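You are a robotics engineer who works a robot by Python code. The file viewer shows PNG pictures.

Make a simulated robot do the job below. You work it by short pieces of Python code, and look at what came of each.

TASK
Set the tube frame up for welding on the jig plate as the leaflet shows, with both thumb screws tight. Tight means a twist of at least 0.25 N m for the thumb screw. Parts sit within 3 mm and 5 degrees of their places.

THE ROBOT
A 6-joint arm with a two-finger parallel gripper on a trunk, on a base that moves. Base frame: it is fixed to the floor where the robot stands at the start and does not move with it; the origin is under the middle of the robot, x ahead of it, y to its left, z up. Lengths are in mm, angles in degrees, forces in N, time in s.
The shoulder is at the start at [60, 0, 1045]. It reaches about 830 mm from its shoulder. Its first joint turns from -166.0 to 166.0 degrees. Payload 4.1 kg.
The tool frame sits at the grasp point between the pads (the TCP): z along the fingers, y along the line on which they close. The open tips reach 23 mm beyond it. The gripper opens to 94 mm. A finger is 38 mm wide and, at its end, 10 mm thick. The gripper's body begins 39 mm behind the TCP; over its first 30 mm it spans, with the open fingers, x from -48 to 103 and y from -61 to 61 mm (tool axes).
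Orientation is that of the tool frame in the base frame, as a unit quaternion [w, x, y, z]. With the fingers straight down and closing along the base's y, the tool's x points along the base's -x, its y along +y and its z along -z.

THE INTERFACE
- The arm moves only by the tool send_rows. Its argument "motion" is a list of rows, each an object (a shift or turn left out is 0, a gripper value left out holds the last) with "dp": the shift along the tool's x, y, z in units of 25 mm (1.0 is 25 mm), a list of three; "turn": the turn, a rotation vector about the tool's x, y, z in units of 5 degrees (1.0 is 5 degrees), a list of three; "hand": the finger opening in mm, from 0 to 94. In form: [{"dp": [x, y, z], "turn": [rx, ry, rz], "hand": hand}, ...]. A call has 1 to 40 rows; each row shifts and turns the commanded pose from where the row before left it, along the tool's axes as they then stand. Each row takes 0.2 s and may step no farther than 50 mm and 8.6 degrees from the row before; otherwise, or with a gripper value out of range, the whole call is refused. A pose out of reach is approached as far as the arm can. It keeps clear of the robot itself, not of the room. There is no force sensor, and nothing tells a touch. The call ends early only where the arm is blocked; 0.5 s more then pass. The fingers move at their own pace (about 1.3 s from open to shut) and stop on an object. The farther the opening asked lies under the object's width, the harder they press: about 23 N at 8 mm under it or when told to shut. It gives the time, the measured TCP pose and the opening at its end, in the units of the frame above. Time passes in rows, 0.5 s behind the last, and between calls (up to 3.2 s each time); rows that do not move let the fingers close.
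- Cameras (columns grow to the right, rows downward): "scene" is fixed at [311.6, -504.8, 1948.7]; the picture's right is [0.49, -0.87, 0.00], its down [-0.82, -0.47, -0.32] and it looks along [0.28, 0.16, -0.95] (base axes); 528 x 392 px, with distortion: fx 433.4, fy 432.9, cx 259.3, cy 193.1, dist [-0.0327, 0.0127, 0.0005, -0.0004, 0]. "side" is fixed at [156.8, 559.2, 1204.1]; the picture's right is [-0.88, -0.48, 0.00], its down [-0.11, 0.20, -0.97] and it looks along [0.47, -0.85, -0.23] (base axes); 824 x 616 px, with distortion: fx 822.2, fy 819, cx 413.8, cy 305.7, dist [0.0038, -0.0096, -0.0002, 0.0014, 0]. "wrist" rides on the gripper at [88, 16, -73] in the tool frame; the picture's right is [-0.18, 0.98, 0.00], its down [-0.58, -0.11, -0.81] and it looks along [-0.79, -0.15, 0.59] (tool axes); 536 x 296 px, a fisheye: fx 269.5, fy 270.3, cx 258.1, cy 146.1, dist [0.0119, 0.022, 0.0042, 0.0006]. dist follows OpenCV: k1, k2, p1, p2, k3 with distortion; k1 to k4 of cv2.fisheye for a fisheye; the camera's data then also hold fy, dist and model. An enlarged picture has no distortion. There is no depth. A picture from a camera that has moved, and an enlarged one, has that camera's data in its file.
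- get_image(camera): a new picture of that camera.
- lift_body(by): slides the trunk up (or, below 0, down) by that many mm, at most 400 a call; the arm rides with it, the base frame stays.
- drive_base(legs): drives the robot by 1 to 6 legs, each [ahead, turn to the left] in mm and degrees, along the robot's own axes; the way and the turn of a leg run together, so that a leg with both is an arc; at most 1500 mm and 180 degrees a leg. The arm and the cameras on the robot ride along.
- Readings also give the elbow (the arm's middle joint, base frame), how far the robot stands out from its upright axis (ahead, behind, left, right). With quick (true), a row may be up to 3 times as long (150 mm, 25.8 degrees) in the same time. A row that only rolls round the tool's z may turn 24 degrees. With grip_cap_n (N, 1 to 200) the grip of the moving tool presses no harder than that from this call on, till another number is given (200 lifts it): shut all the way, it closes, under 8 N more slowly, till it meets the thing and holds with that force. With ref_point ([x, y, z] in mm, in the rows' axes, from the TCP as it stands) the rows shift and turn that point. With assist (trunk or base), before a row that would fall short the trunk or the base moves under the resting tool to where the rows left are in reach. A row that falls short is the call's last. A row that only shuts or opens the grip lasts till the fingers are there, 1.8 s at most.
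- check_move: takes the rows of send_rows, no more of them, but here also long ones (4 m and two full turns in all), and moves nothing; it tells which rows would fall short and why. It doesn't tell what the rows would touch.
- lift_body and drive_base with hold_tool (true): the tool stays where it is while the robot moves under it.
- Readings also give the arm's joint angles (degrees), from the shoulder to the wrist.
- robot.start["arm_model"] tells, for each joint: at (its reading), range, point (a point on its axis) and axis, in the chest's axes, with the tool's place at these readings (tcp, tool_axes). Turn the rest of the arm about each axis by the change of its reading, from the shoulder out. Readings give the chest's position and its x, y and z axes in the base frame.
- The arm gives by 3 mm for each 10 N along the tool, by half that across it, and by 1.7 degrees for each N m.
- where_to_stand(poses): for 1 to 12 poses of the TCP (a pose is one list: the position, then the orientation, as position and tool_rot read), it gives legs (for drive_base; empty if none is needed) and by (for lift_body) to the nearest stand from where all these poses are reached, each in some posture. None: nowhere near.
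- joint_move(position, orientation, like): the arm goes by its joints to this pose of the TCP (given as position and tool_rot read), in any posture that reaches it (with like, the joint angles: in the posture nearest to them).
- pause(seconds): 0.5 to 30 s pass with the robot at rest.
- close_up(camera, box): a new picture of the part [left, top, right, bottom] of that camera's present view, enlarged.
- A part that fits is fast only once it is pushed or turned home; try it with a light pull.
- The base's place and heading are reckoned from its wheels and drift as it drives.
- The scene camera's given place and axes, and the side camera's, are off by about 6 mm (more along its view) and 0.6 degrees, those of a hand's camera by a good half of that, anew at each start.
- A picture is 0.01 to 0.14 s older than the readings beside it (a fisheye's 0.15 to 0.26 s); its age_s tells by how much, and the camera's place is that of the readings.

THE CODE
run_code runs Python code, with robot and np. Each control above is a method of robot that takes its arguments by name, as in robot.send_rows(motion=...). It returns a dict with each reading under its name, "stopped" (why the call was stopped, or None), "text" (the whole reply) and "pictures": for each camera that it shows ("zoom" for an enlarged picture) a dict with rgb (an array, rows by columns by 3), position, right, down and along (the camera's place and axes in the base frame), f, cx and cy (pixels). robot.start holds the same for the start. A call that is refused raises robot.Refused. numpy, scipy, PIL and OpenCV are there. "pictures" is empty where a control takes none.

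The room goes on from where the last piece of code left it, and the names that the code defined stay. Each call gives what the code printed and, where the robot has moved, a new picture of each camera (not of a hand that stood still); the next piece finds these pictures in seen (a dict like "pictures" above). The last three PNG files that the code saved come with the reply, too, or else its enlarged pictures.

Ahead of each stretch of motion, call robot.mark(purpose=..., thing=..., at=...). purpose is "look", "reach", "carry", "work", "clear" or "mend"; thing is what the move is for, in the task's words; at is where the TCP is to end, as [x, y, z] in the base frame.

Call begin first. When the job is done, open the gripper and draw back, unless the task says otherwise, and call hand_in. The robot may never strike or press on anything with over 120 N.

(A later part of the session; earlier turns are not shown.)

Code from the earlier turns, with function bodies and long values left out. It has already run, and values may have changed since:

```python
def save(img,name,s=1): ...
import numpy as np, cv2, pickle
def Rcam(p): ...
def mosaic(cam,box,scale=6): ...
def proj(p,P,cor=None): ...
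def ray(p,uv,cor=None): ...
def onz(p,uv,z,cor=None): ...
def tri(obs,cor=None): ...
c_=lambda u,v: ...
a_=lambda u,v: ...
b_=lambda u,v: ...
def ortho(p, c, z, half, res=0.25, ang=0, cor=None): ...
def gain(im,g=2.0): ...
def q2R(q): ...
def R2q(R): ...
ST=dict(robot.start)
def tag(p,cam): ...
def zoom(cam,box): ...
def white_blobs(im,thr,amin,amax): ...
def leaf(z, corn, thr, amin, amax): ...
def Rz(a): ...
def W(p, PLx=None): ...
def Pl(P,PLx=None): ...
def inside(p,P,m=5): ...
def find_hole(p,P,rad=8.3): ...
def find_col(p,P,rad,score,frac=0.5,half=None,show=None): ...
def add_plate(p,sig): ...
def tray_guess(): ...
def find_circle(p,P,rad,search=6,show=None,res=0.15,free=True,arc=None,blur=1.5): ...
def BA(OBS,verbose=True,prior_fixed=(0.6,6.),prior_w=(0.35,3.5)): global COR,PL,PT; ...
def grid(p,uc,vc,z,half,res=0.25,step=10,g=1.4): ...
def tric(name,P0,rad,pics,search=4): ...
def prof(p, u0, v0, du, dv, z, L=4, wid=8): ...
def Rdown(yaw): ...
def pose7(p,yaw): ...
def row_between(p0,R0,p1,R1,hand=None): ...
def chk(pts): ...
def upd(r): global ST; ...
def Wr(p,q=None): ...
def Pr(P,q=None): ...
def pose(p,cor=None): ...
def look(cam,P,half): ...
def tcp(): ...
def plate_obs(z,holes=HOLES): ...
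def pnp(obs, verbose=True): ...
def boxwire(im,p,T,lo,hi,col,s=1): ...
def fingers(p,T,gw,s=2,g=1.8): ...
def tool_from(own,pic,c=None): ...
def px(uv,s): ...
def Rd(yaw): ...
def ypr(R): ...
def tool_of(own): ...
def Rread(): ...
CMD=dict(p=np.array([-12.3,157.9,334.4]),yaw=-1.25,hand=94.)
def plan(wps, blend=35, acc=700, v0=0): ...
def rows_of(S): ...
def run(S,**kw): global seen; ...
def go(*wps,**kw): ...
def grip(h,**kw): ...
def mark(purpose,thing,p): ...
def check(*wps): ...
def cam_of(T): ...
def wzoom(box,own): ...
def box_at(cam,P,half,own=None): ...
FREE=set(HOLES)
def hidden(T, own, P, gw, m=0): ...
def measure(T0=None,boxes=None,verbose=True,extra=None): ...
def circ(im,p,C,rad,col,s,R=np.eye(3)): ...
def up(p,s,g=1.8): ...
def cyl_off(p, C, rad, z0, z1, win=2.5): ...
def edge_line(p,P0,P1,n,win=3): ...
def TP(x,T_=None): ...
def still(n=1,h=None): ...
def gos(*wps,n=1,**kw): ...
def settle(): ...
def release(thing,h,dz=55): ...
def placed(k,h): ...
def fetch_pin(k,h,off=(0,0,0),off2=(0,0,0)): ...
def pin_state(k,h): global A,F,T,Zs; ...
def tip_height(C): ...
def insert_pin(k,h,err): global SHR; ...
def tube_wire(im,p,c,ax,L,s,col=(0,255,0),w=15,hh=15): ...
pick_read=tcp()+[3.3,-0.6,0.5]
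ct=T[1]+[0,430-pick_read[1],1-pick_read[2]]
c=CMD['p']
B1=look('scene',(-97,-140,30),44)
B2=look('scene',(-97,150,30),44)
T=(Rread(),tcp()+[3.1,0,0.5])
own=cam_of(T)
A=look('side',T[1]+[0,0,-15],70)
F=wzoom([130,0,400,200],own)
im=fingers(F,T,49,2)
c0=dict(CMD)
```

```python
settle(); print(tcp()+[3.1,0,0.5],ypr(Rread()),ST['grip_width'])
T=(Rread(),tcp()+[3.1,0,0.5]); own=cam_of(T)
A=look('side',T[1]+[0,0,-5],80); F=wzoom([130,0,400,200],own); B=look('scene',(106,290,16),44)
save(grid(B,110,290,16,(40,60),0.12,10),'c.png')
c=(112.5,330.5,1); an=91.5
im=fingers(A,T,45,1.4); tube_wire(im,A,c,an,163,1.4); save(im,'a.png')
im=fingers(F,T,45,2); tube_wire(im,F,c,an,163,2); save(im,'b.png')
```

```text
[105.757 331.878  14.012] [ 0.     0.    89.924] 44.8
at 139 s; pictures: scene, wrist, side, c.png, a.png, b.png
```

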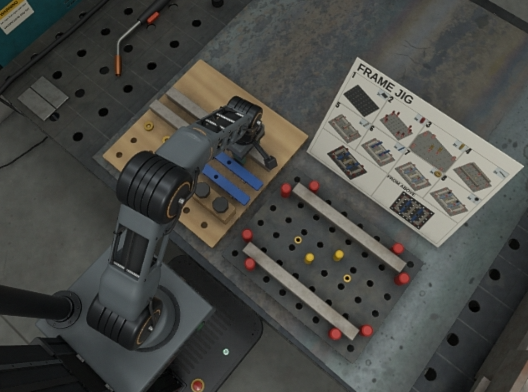

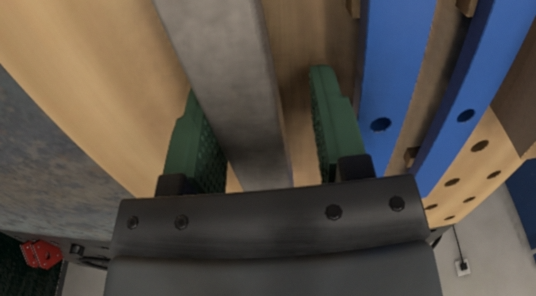

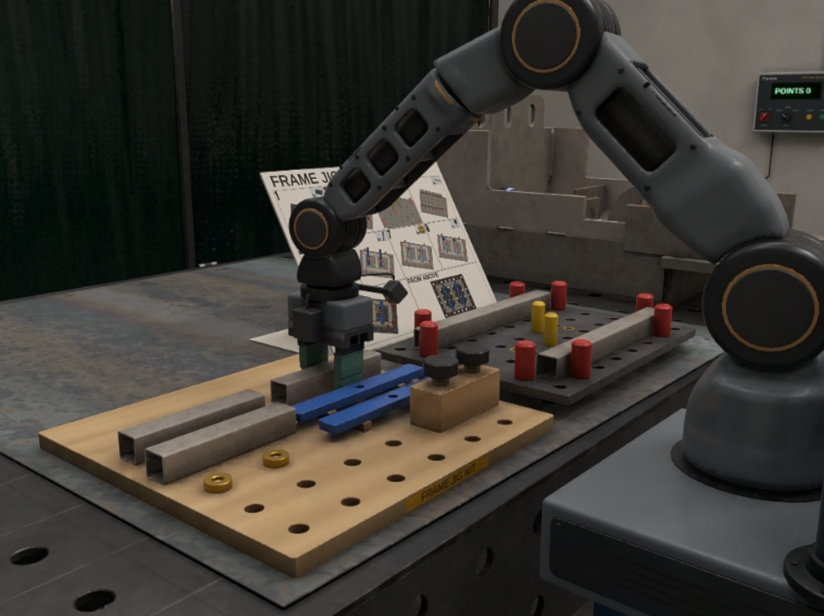

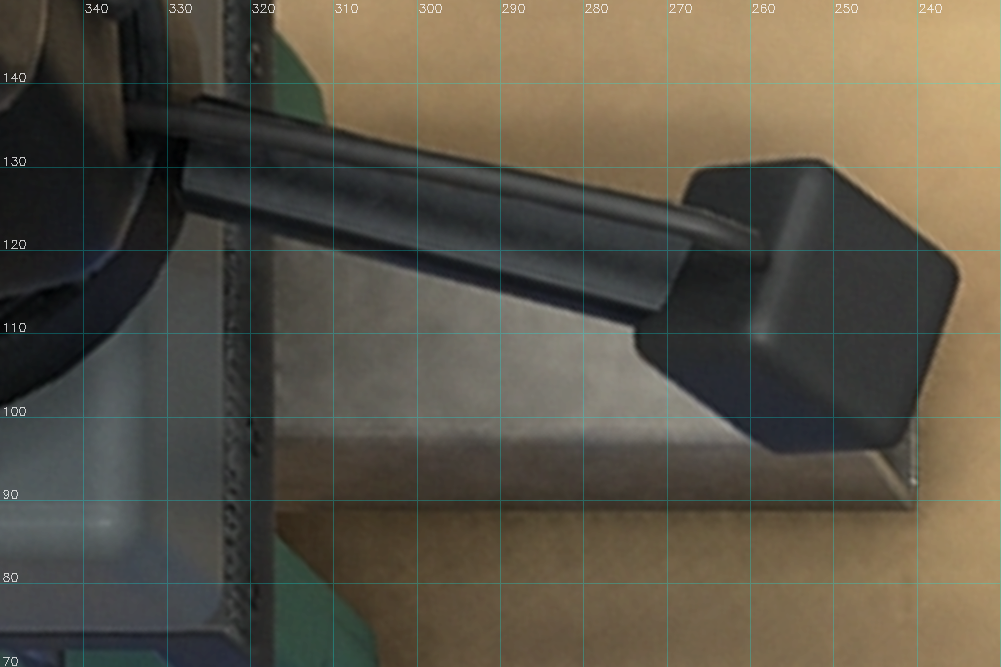

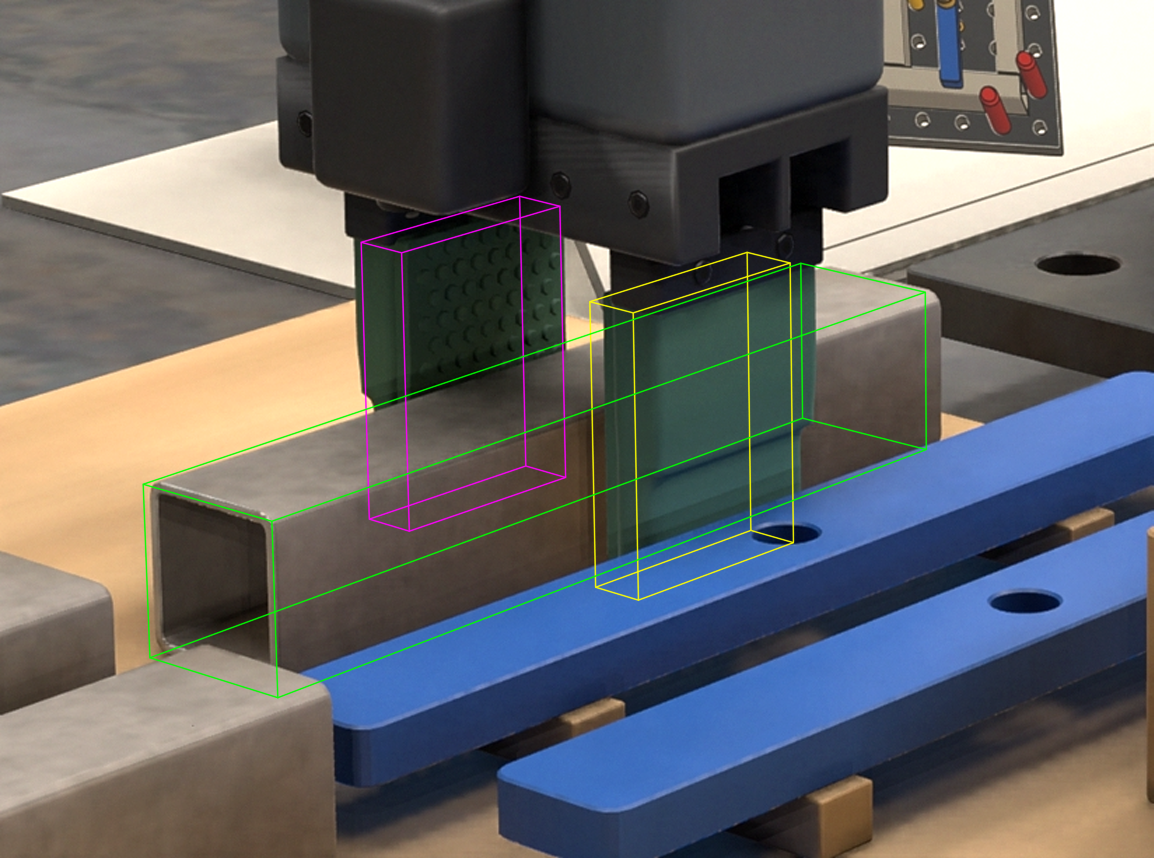

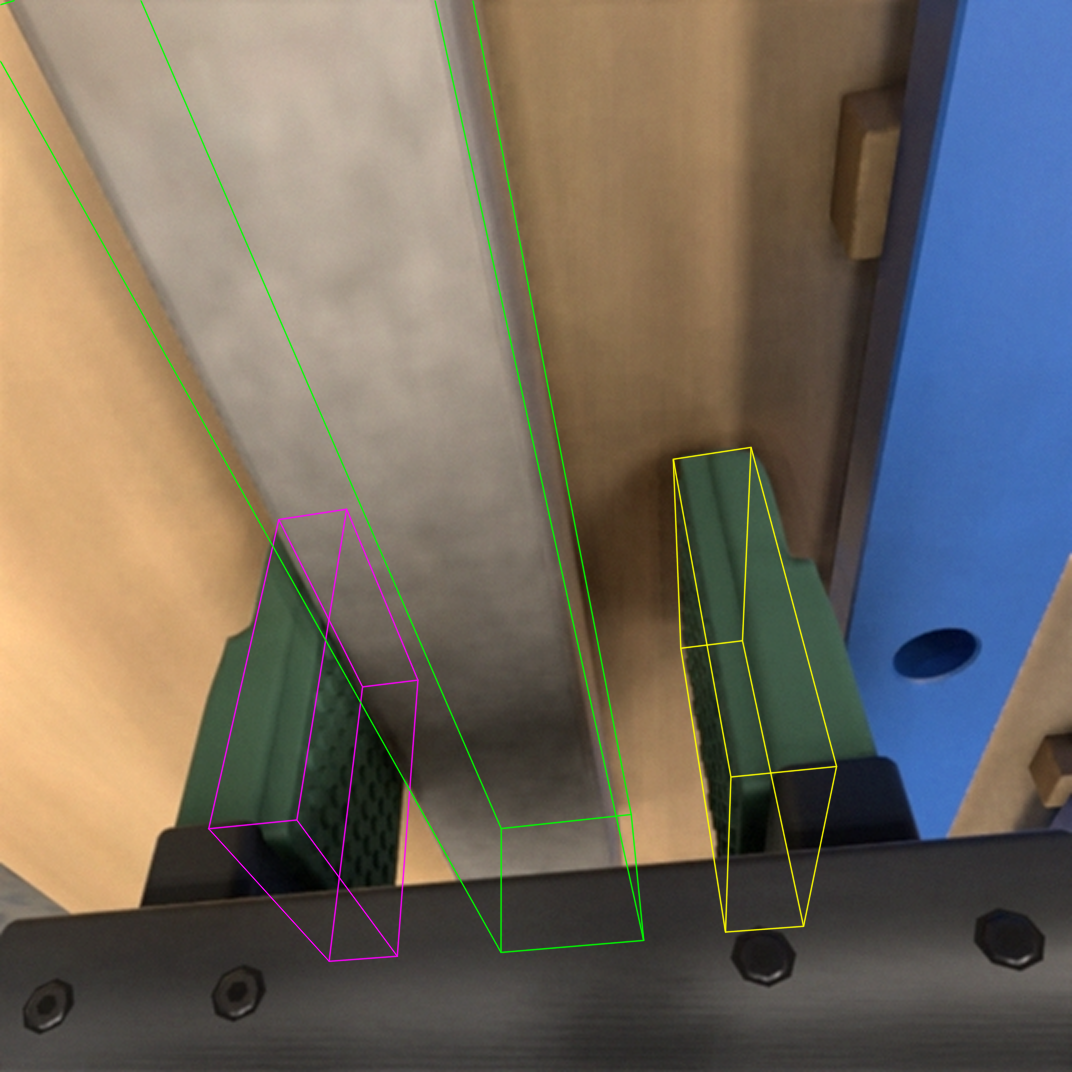

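```python
def lagcheck(S,zc,tau=0.2):
    P=np.vstack([CMD['p'],S[:,:3]]); t=np.arange(len(P))*0.2; tt=np.arange(0,t[-1]+1,0.01)
    U=np.stack([np.interp(tt,t,P[:,k]) for k in range(3)],1); y=U[0].copy(); out=None; top=U[:,2].argmax()
    for i,u in enumerate(U):
        y+=(u-y)*0.01/tau
        if i>top and y[2]<zc and out is None and np.linalg.norm(y[:2]-P[-1,:2])<80: out=y[:2]-P[-1,:2]
    return out
def over(p,ztop,zend,lead=60,v1=150,v2=75,**kw):
    # waypoints that come in over p, slowing into the corner, then sink straight
    return [dict(p=(p[0],p[1],ztop),**kw),dict(p=(p[0],p[1],zend),v=v2)]
def plan2(wps,**kw):
    # slow the last 70 mm before the final corner
    a=np.array(wps[-3]['p'] if len(wps)>2 else CMD['p'],float); w=dict(wps[-2]); b=np.array(w['p'],float); L=np.linalg.norm(b-a)
    if L>110:
        m=dict(w); m['p']=b+(a-b)*70/L; m['b']=10; w2=dict(p=b,v=130,b=w.get('b',kw.get('blend',24)))
        wps=wps[:-2]+[m,w2,wps[-1]]
    return plan(wps,**kw)
mark('reach','short tube',(111,330,14))
run([[110.5,329,14,90,36],[110.5,329,14,90,20]]); 
if ST['grip_width']>31.5: grip(20)
pick_read=tcp()+[3.1,0,0.5]; print('pick at',pick_read)
mark('carry','short tube',(0,-147,28))
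S=plan2([dict(p=(110.5,329,30),v=70,b=5),dict(p=(110.5,329,112),v=200),dict(p=(-0.8,-144.5,112),yaw=0,v=220),dict(p=(-0.8,-144.5,64),v=70)],blend=24,acc=500)
print(len(S),lagcheck(S,76))
run(S); settle()
T,Zs=measure()
B1=look('scene',(-70,-147,40),44); B2=look('scene',(70,-147,40),44); F=wzoom([110,0,420,80],Zs[0]['own'])
ct=T[1]+[0,0,-13]; print('tube centre guess',ct)
for p,s,n in ((B1,2,'a'),(B2,2,'b'),(F,2,'c')):
    im=up(p,s,1.5); tube_wire(im,p,ct,0,163,s); save(im,n+'.png')
```

```text
t 140.1 cmd [110.5 329.   14. ] 90.0 read-cmd [-2.979  1.824  0.212] [ 0.     0.    89.924] grip 29.8 chest z 1045.2
pick at [110.621 330.824  14.712]
21 [0.329 1.399]
t 144.7 cmd [  -0.8 -144.5   64. ] 0.0 read-cmd [-1.424  1.01  -0.488] [0.218 0.135 0.241] grip 29.8 chest z 1045.2
n 6 med 0.18 true-cmd [2.117 0.912 0.66 ] ypr [ 0.24  -0.084  0.333] | true-read [ 3.479 -0.313  0.648] | true-camgiven [-3.055 -2.381  0.609] [ 0.174 -0.048  0.348]
tube centre guess [   1.317 -143.588   51.66 ]
at 145 s; pictures: scene, wrist, side, a.png, b.png, c.png
```

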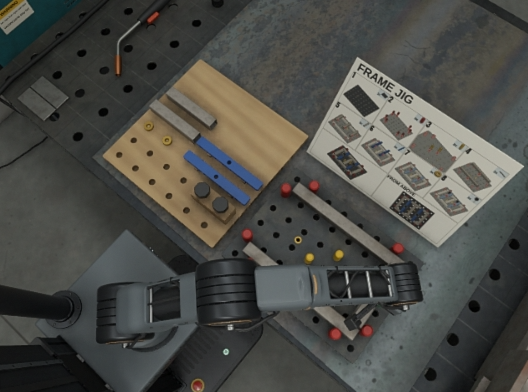

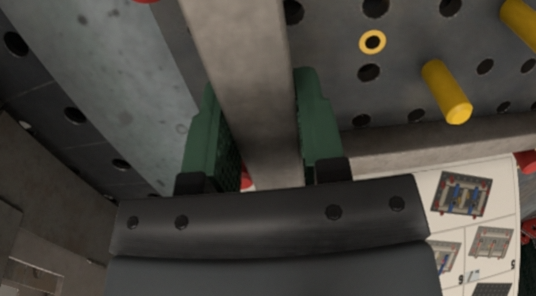

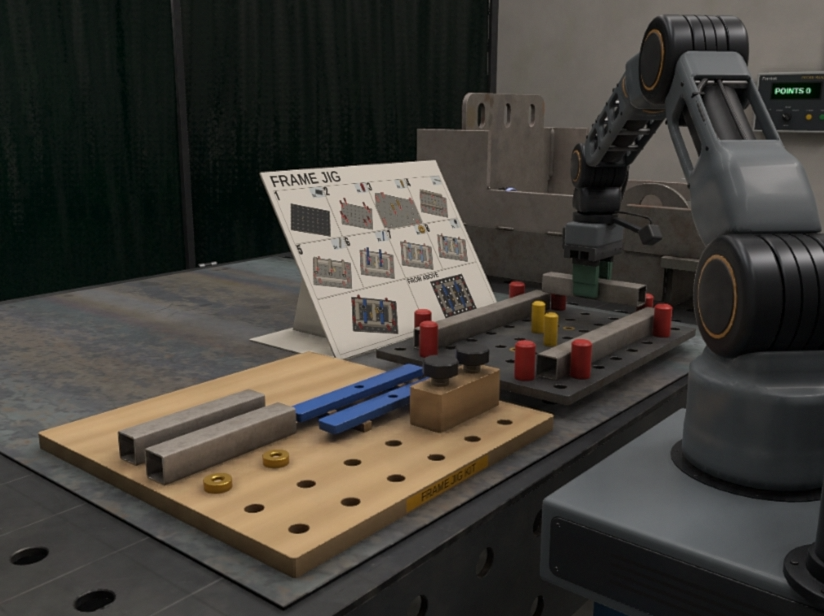

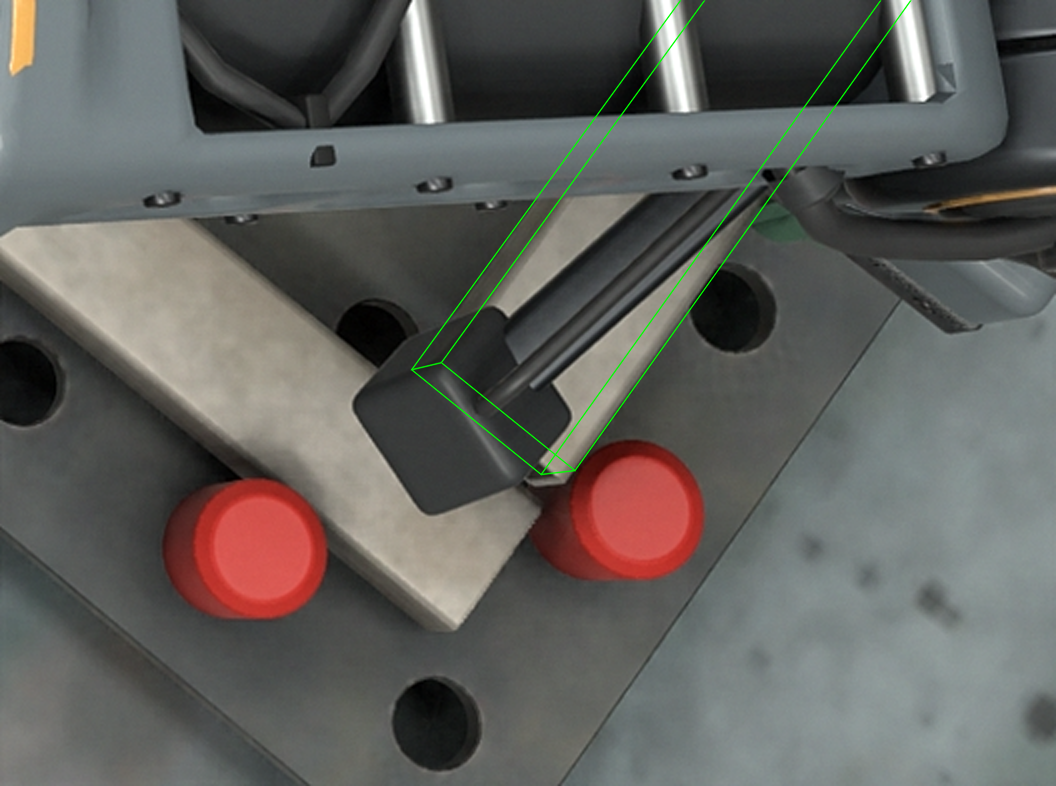

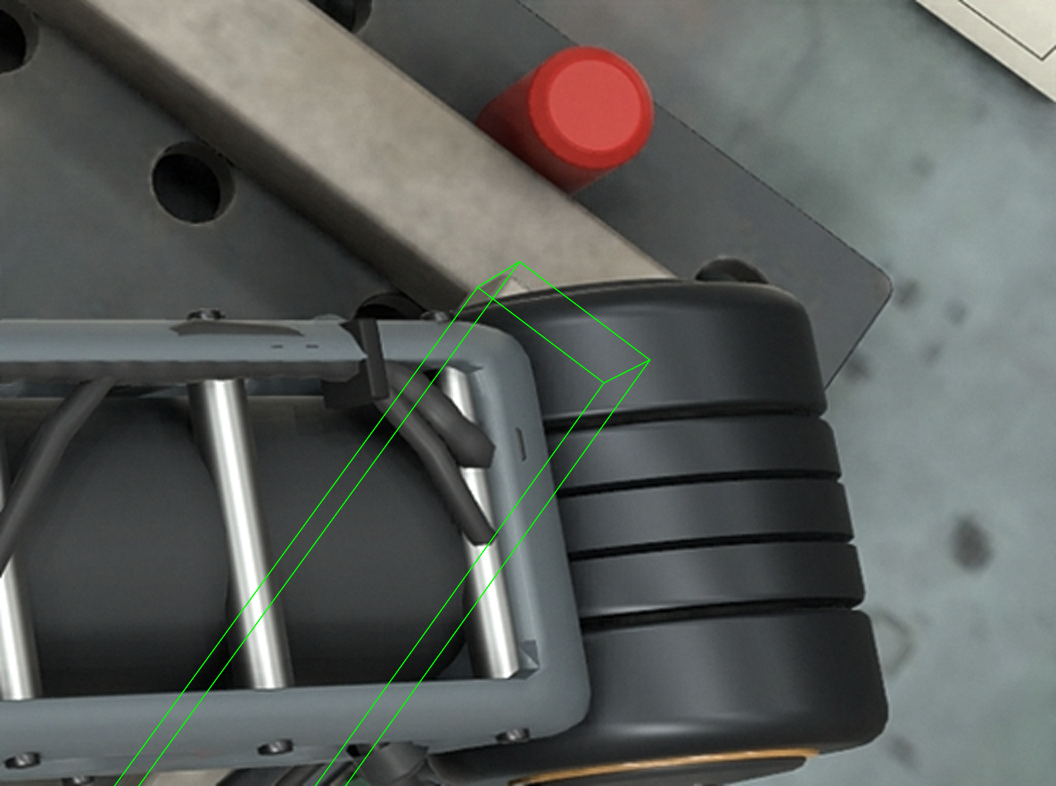

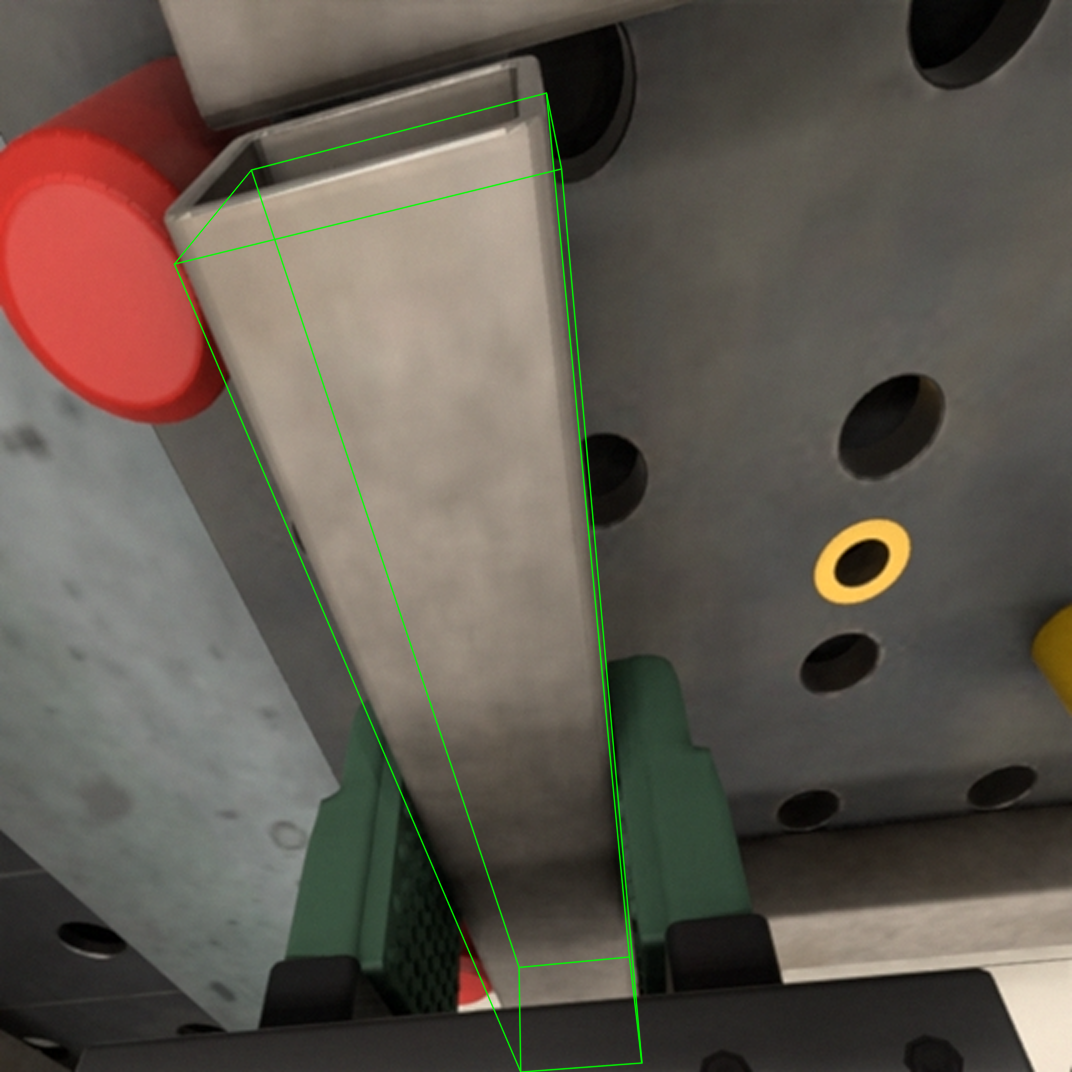

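```python
own=Zs[0]['own']; zc=ct[2]-0.7
F=wzoom([170,0,350,30],own); print(F['f'])
F2=wzoom([110,0,420,80],own)
def strip(p,uc,vc,z,half=(14,30)): return grid(p,uc,vc,z,half,0.06,2 if False else 5,1.5)
save(np.vstack([strip(F2,-82,-140,zc+15,(8,30)),strip(F2,-82,-140,zc-15,(8,30)),strip(F2,-82,-140,28,(8,30))]),'a.png')
A=look('side',(0,-147,40),70); im=up(A,1.5); tube_wire(im,A,(-1,-143.6,zc),0.3,163,1.5); save(im,'b.png')
Bm=look('scene',(97,-60,30),60)
print('far tube edges',[prof(Bm,112,v,1,0,29,3) for v in (-100,-60,0)])
print('near tube inner edge',[prof(B1,-82.5,v,1,0,29,3,4) for v in (-110,-100)])
```

```text
699.4
far tube edges [112.1, 112.15, 112.2]
near tube inner edge [-82.95, -83.0]
at 145 s; pictures: a.png, b.png
```

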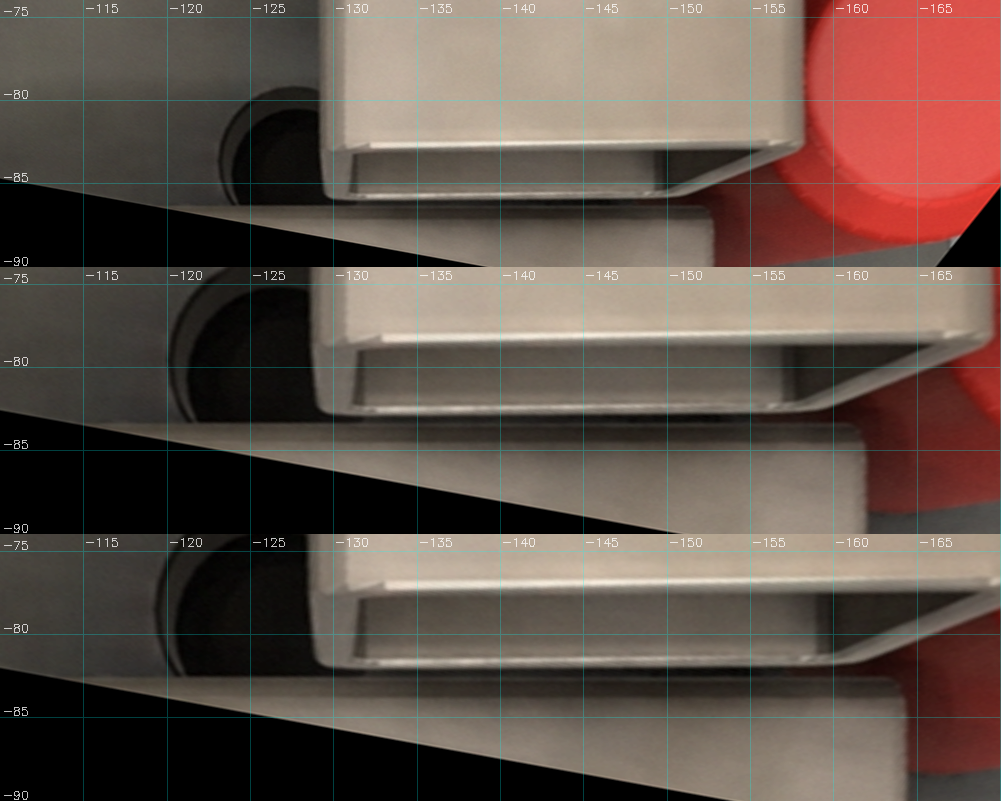

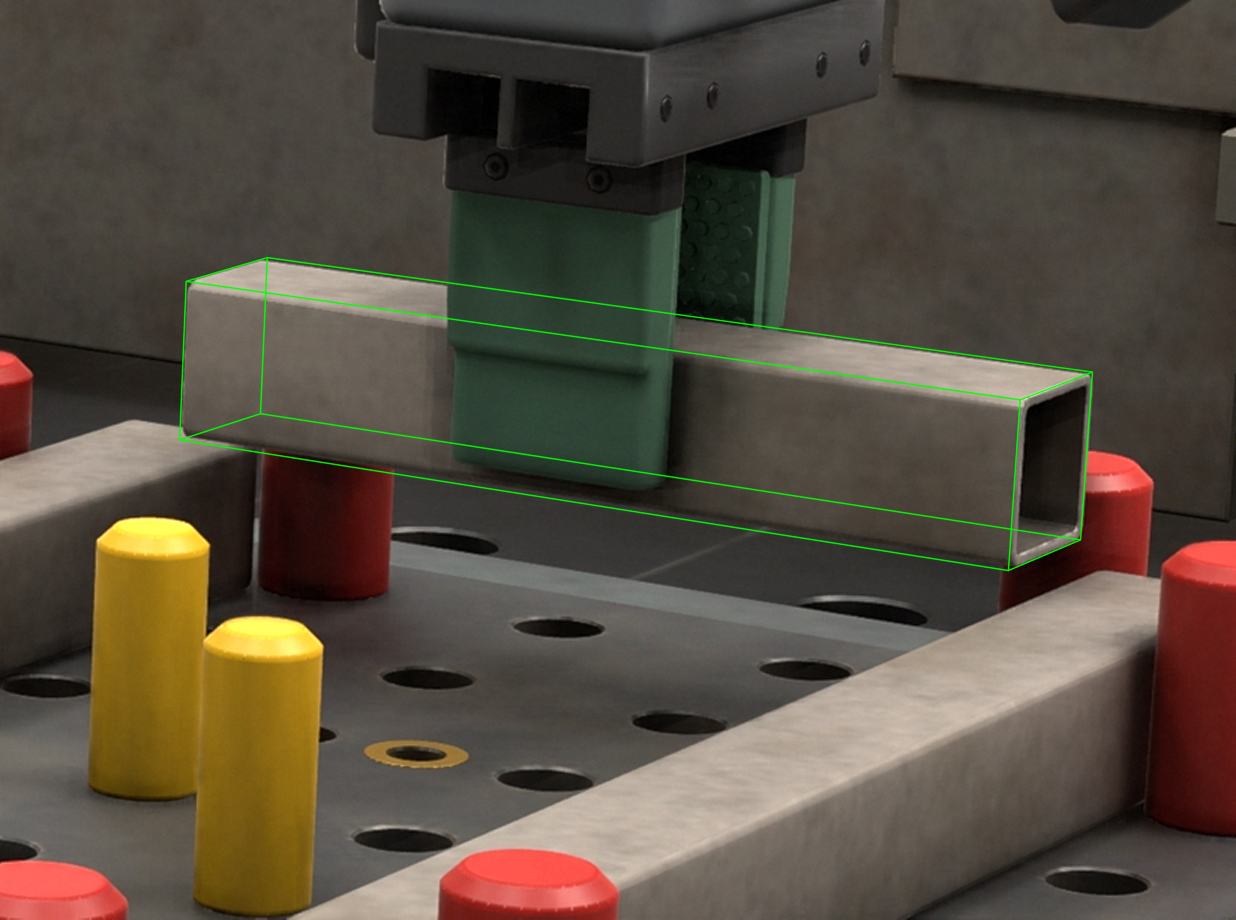

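```python
z0=tcp()[2]
go(dict(p=(0.4,-146.8,62),yaw=-0.25,v=12,b=1),dict(p=(0.4,-146.8,52),v=20,b=1),dict(p=(0.4,-146.8,30.5),v=40,b=1.5),dict(p=(0.4,-148.8,29.5),v=15,b=1),dict(p=(0.4,-148.8,27.2),v=15))
print('gap',36-(z0-tcp()[2]))
A=look('side',(0,-147,20),70); im=up(A,1.5); tube_wire(im,A,(0,-147,15),0,163,1.5); save(im,'a.png')
```

```text
t 147.0 cmd [   0.4 -148.8   27.2] -0.25 read-cmd [-2.022  0.846  0.612] [0.114 0.01  0.013] grip 29.8 chest z 1045.3
gap -0.1999999999999318
at 147 s; pictures: scene, wrist, side, a.png
```

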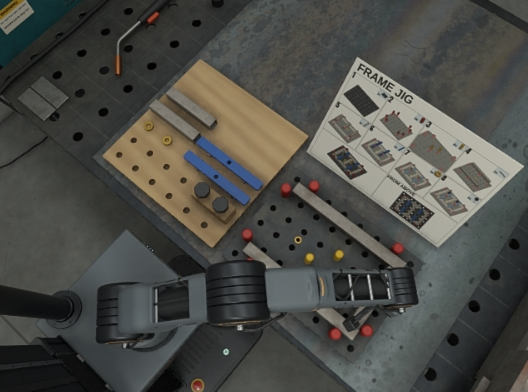

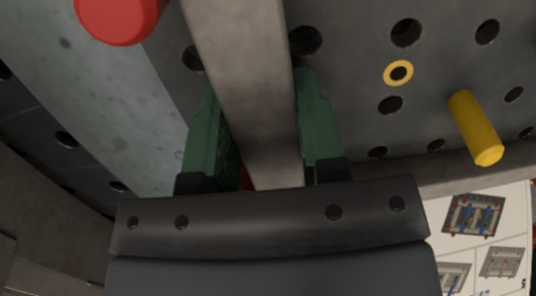

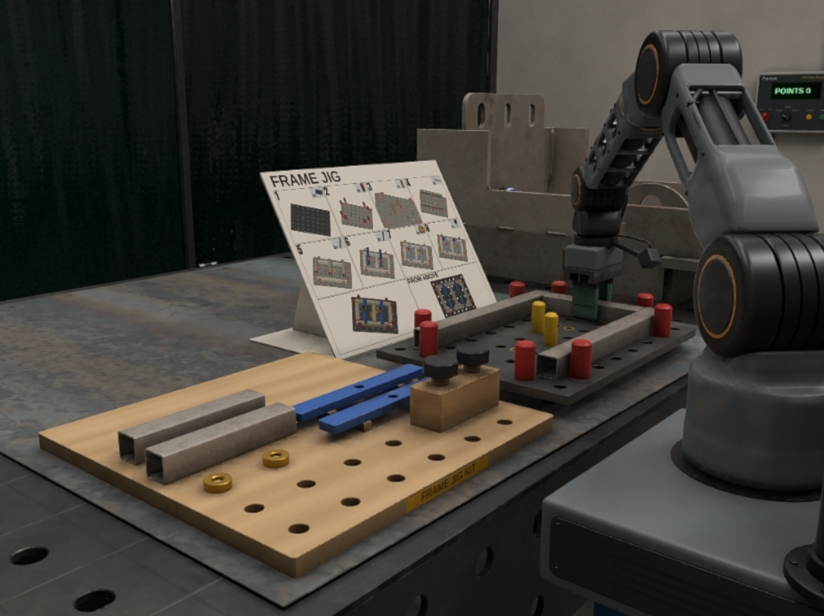

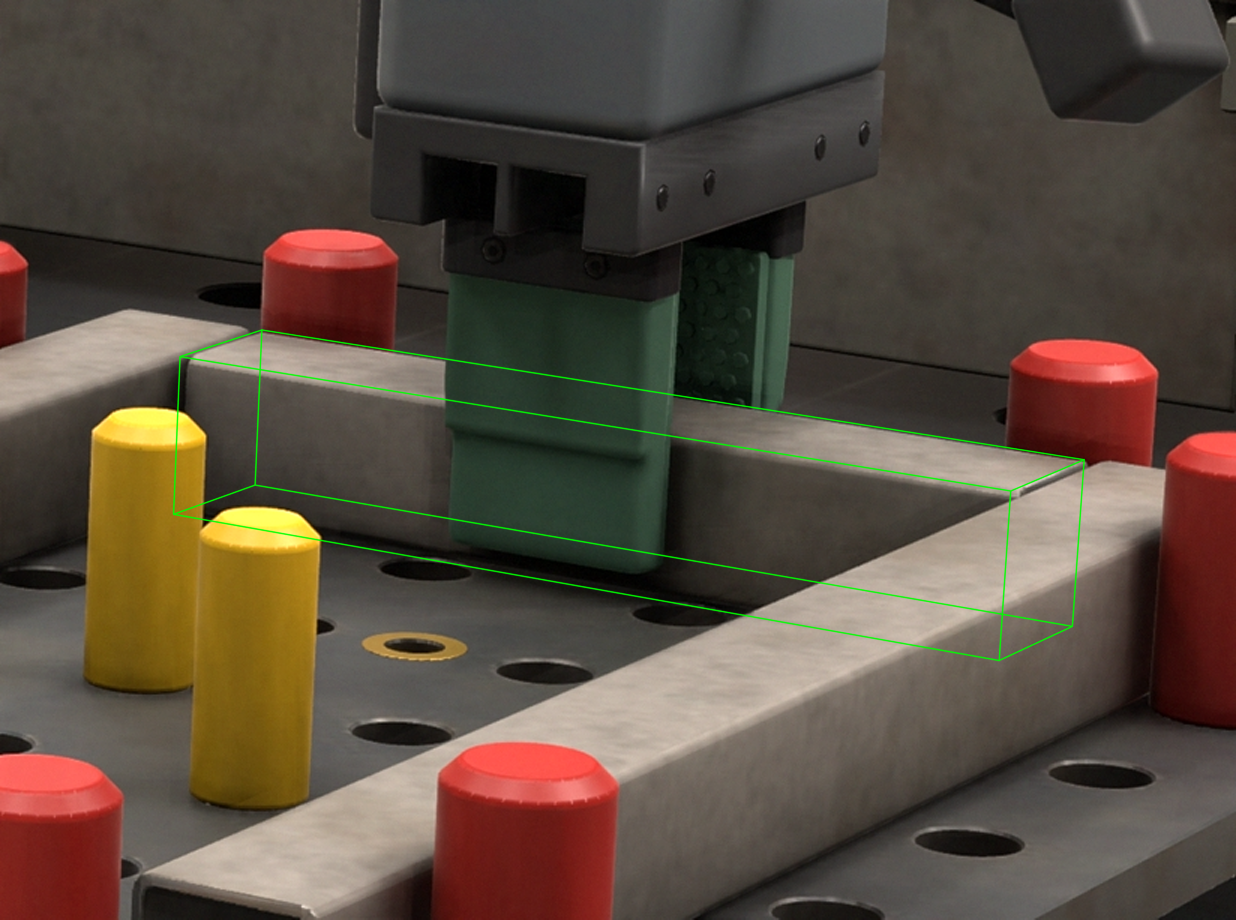

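```python
release('short tube',46)
c=CMD['p']
for h in list(FREE):
    if h[1]==-125 and abs(h[0])<100: FREE.discard(h)
mark('reach','short tube',(106,472,14))
S=plan2([dict(p=(c[0],c[1],98)),dict(p=(105.3,471,98),yaw=89.9),dict(p=(105.3,471,14),v=70)],blend=24)
print(len(S),lagcheck(S,42)); run(S)
pick_read=tcp()+[3.1,0,0.5]; print(pick_read)
if abs(pick_read[2]-14.5)>3: raise RuntimeError('not down')
grip(20); pick_read=tcp()+[3.1,0,0.5]; print('pick at',pick_read)
mark('carry','short tube',(-58,0,28))
S=plan2([dict(p=(105.3,471,30),v=60,b=5),dict(p=(105.3,471,118),v=160),dict(p=(-59,-0.7,118),yaw=-0.2,v=200),dict(p=(-59,-0.7,82),v=70)],blend=24,acc=400)
run(S); settle()
T,Zs=measure(); own=Zs[0]['own']
ct=T[1]+[530-pick_read[1],0,1-pick_read[2]]; print('tube centre guess',ct)
B1=look('scene',(40,0,60),60); A=look('side',(0,0,50),75); F=wzoom([130,0,400,160],own)
for p,s,n in ((B1,2,'a'),(A,1.5,'b'),(F,2,'c')):
    im=up(p,s,1.5); tube_wire(im,p,ct,0,163,s); save(im,n+'.png')
```

```text
t 147.8 cmd [   0.4 -148.8   27.2] -0.25 read-cmd [-2.442  1.482 -0.288] [0.114 0.01  0.013] grip 45.9 chest z 1045.2
22 [-0.059 -0.351]
t 152.6 cmd [105.3 471.   14. ] 89.9 read-cmd [-1.294  0.433 -1.988] [-0.029  0.323 89.924] grip 45.9 chest z 1045.2
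[107.106 471.433  12.512]
t 153.3 cmd [105.3 471.   14. ] 89.9 read-cmd [-1.312  0.532 -2.088] [-0.014  0.161 89.924] grip 30.0 chest z 1045.2
pick at [107.088 471.532  12.412]
t 158.6 cmd [-59.   -0.7  82. ] -0.2 read-cmd [-1.813  2.314 -0.488] [-0.01   0.114 -0.33 ] grip 30.0 chest z 1045.2
n 9 med 0.16 true-cmd [1.585 0.773 0.389] ypr [-0.031 -0.267 -0.32 ] | true-read [ 3.496 -1.524  0.777] | true-camgiven [-3.071 -2.208  0.084] [-0.006  0.066 -0.261]
tube centre guess [ 1.053  0.073 70.977]
at 159 s; pictures: scene, wrist, side, a.png, b.png, c.png
```

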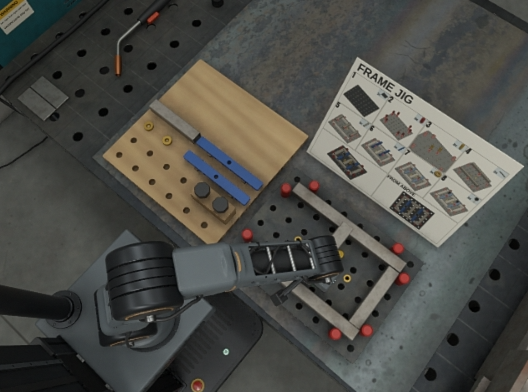

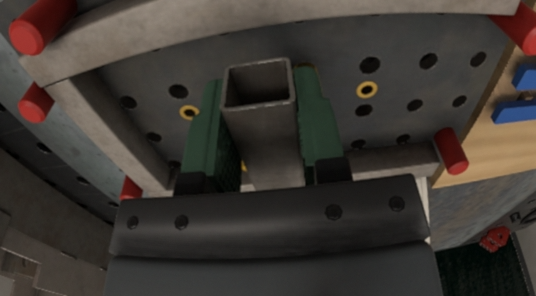

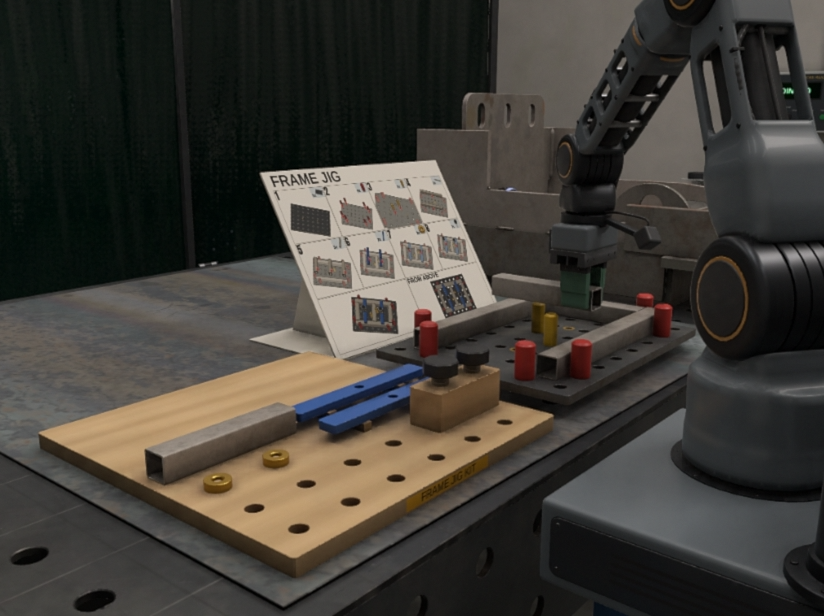

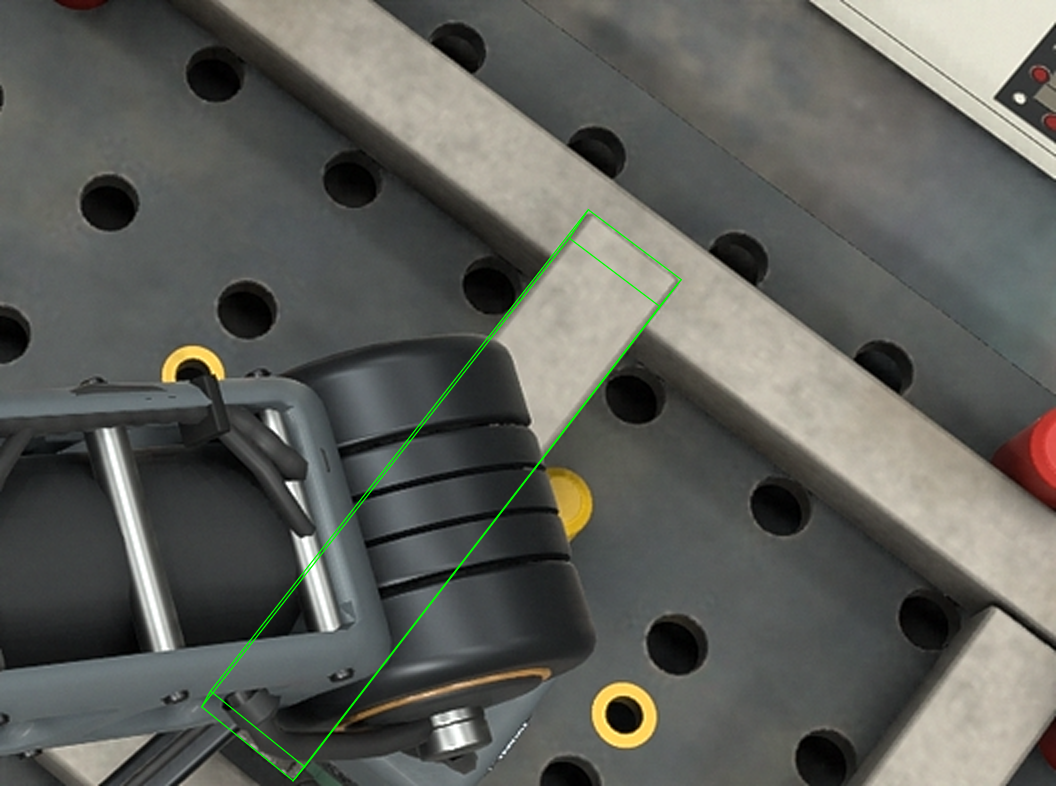

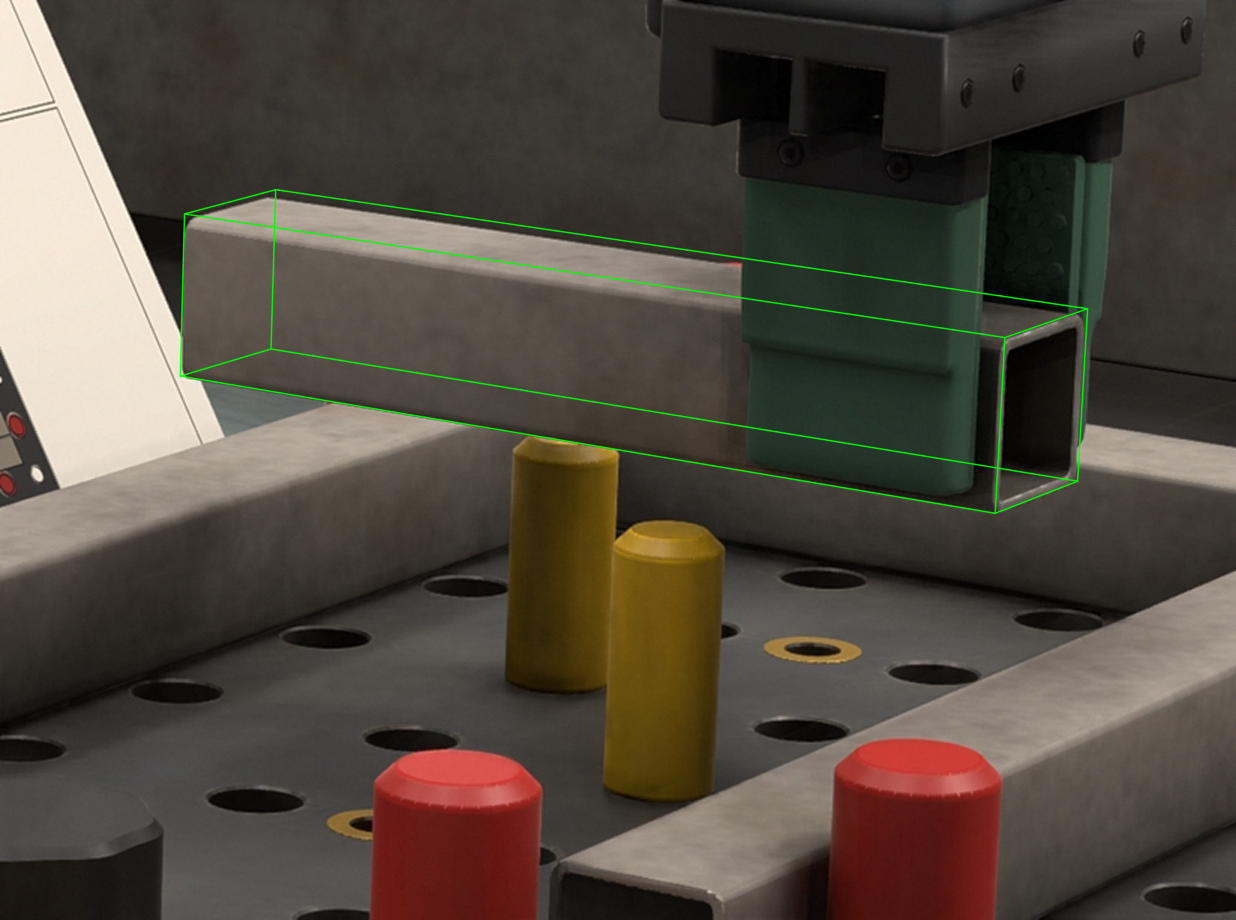

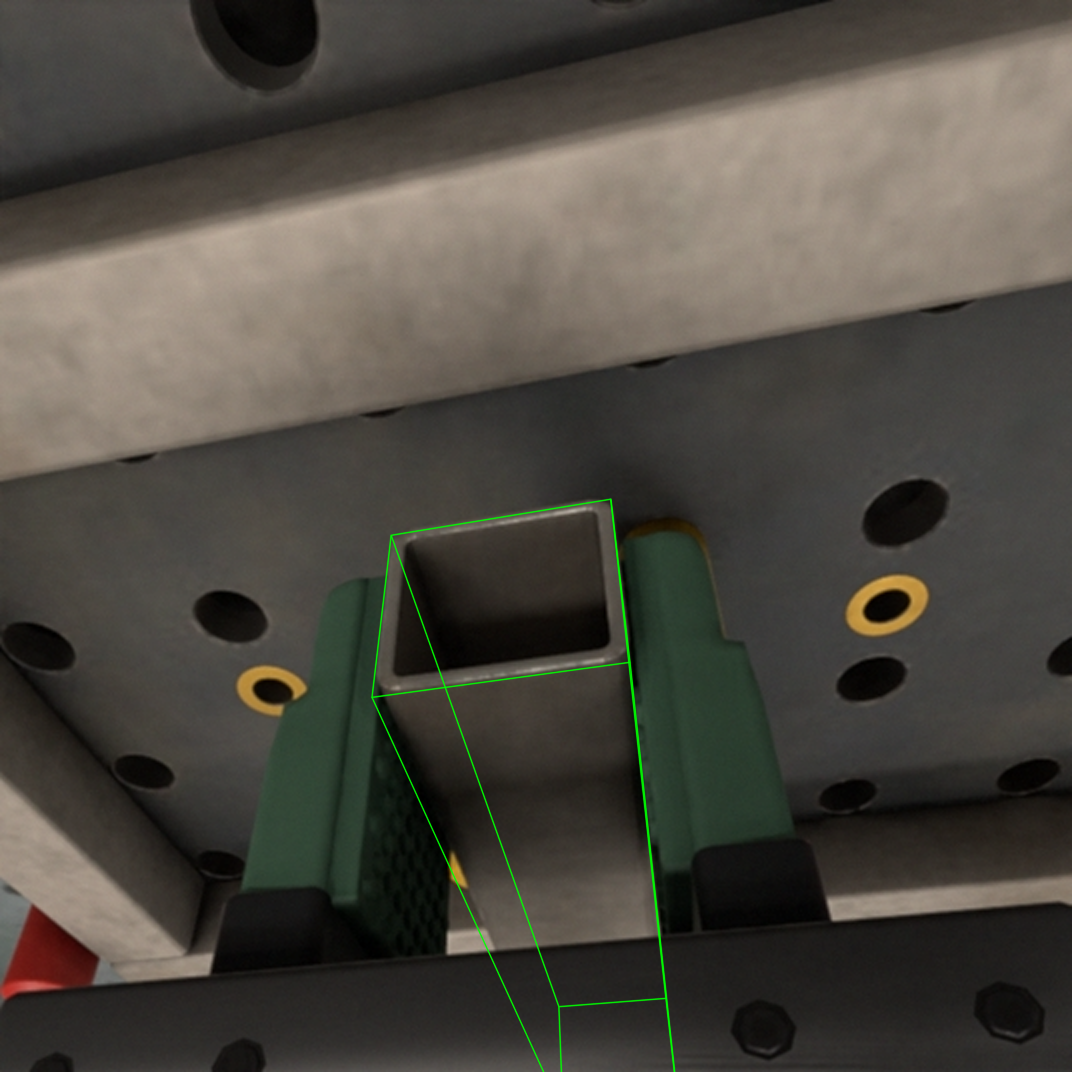

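```python
z0=tcp()[2]
go(dict(p=(-60,-0.75,79),yaw=0.1,v=15,b=1),dict(p=(-60,-0.75,50),v=28,b=1),dict(p=(-60,-0.75,25.7),v=35))
print('gap',55.6-(z0-tcp()[2]))
A=look('side',(0,0,20),75); im=up(A,1.5); tube_wire(im,A,(0,0,15),0,163,1.5); save(im,'a.png')
```

```text
t 161.3 cmd [-60.    -0.75  25.7 ] 0.1 read-cmd [-1.745  0.774  1.112] [0.    0.    0.127] grip 30.0 chest z 1045.4
gap 0.8000000000000469
at 161 s; pictures: scene, wrist, side, a.png
```

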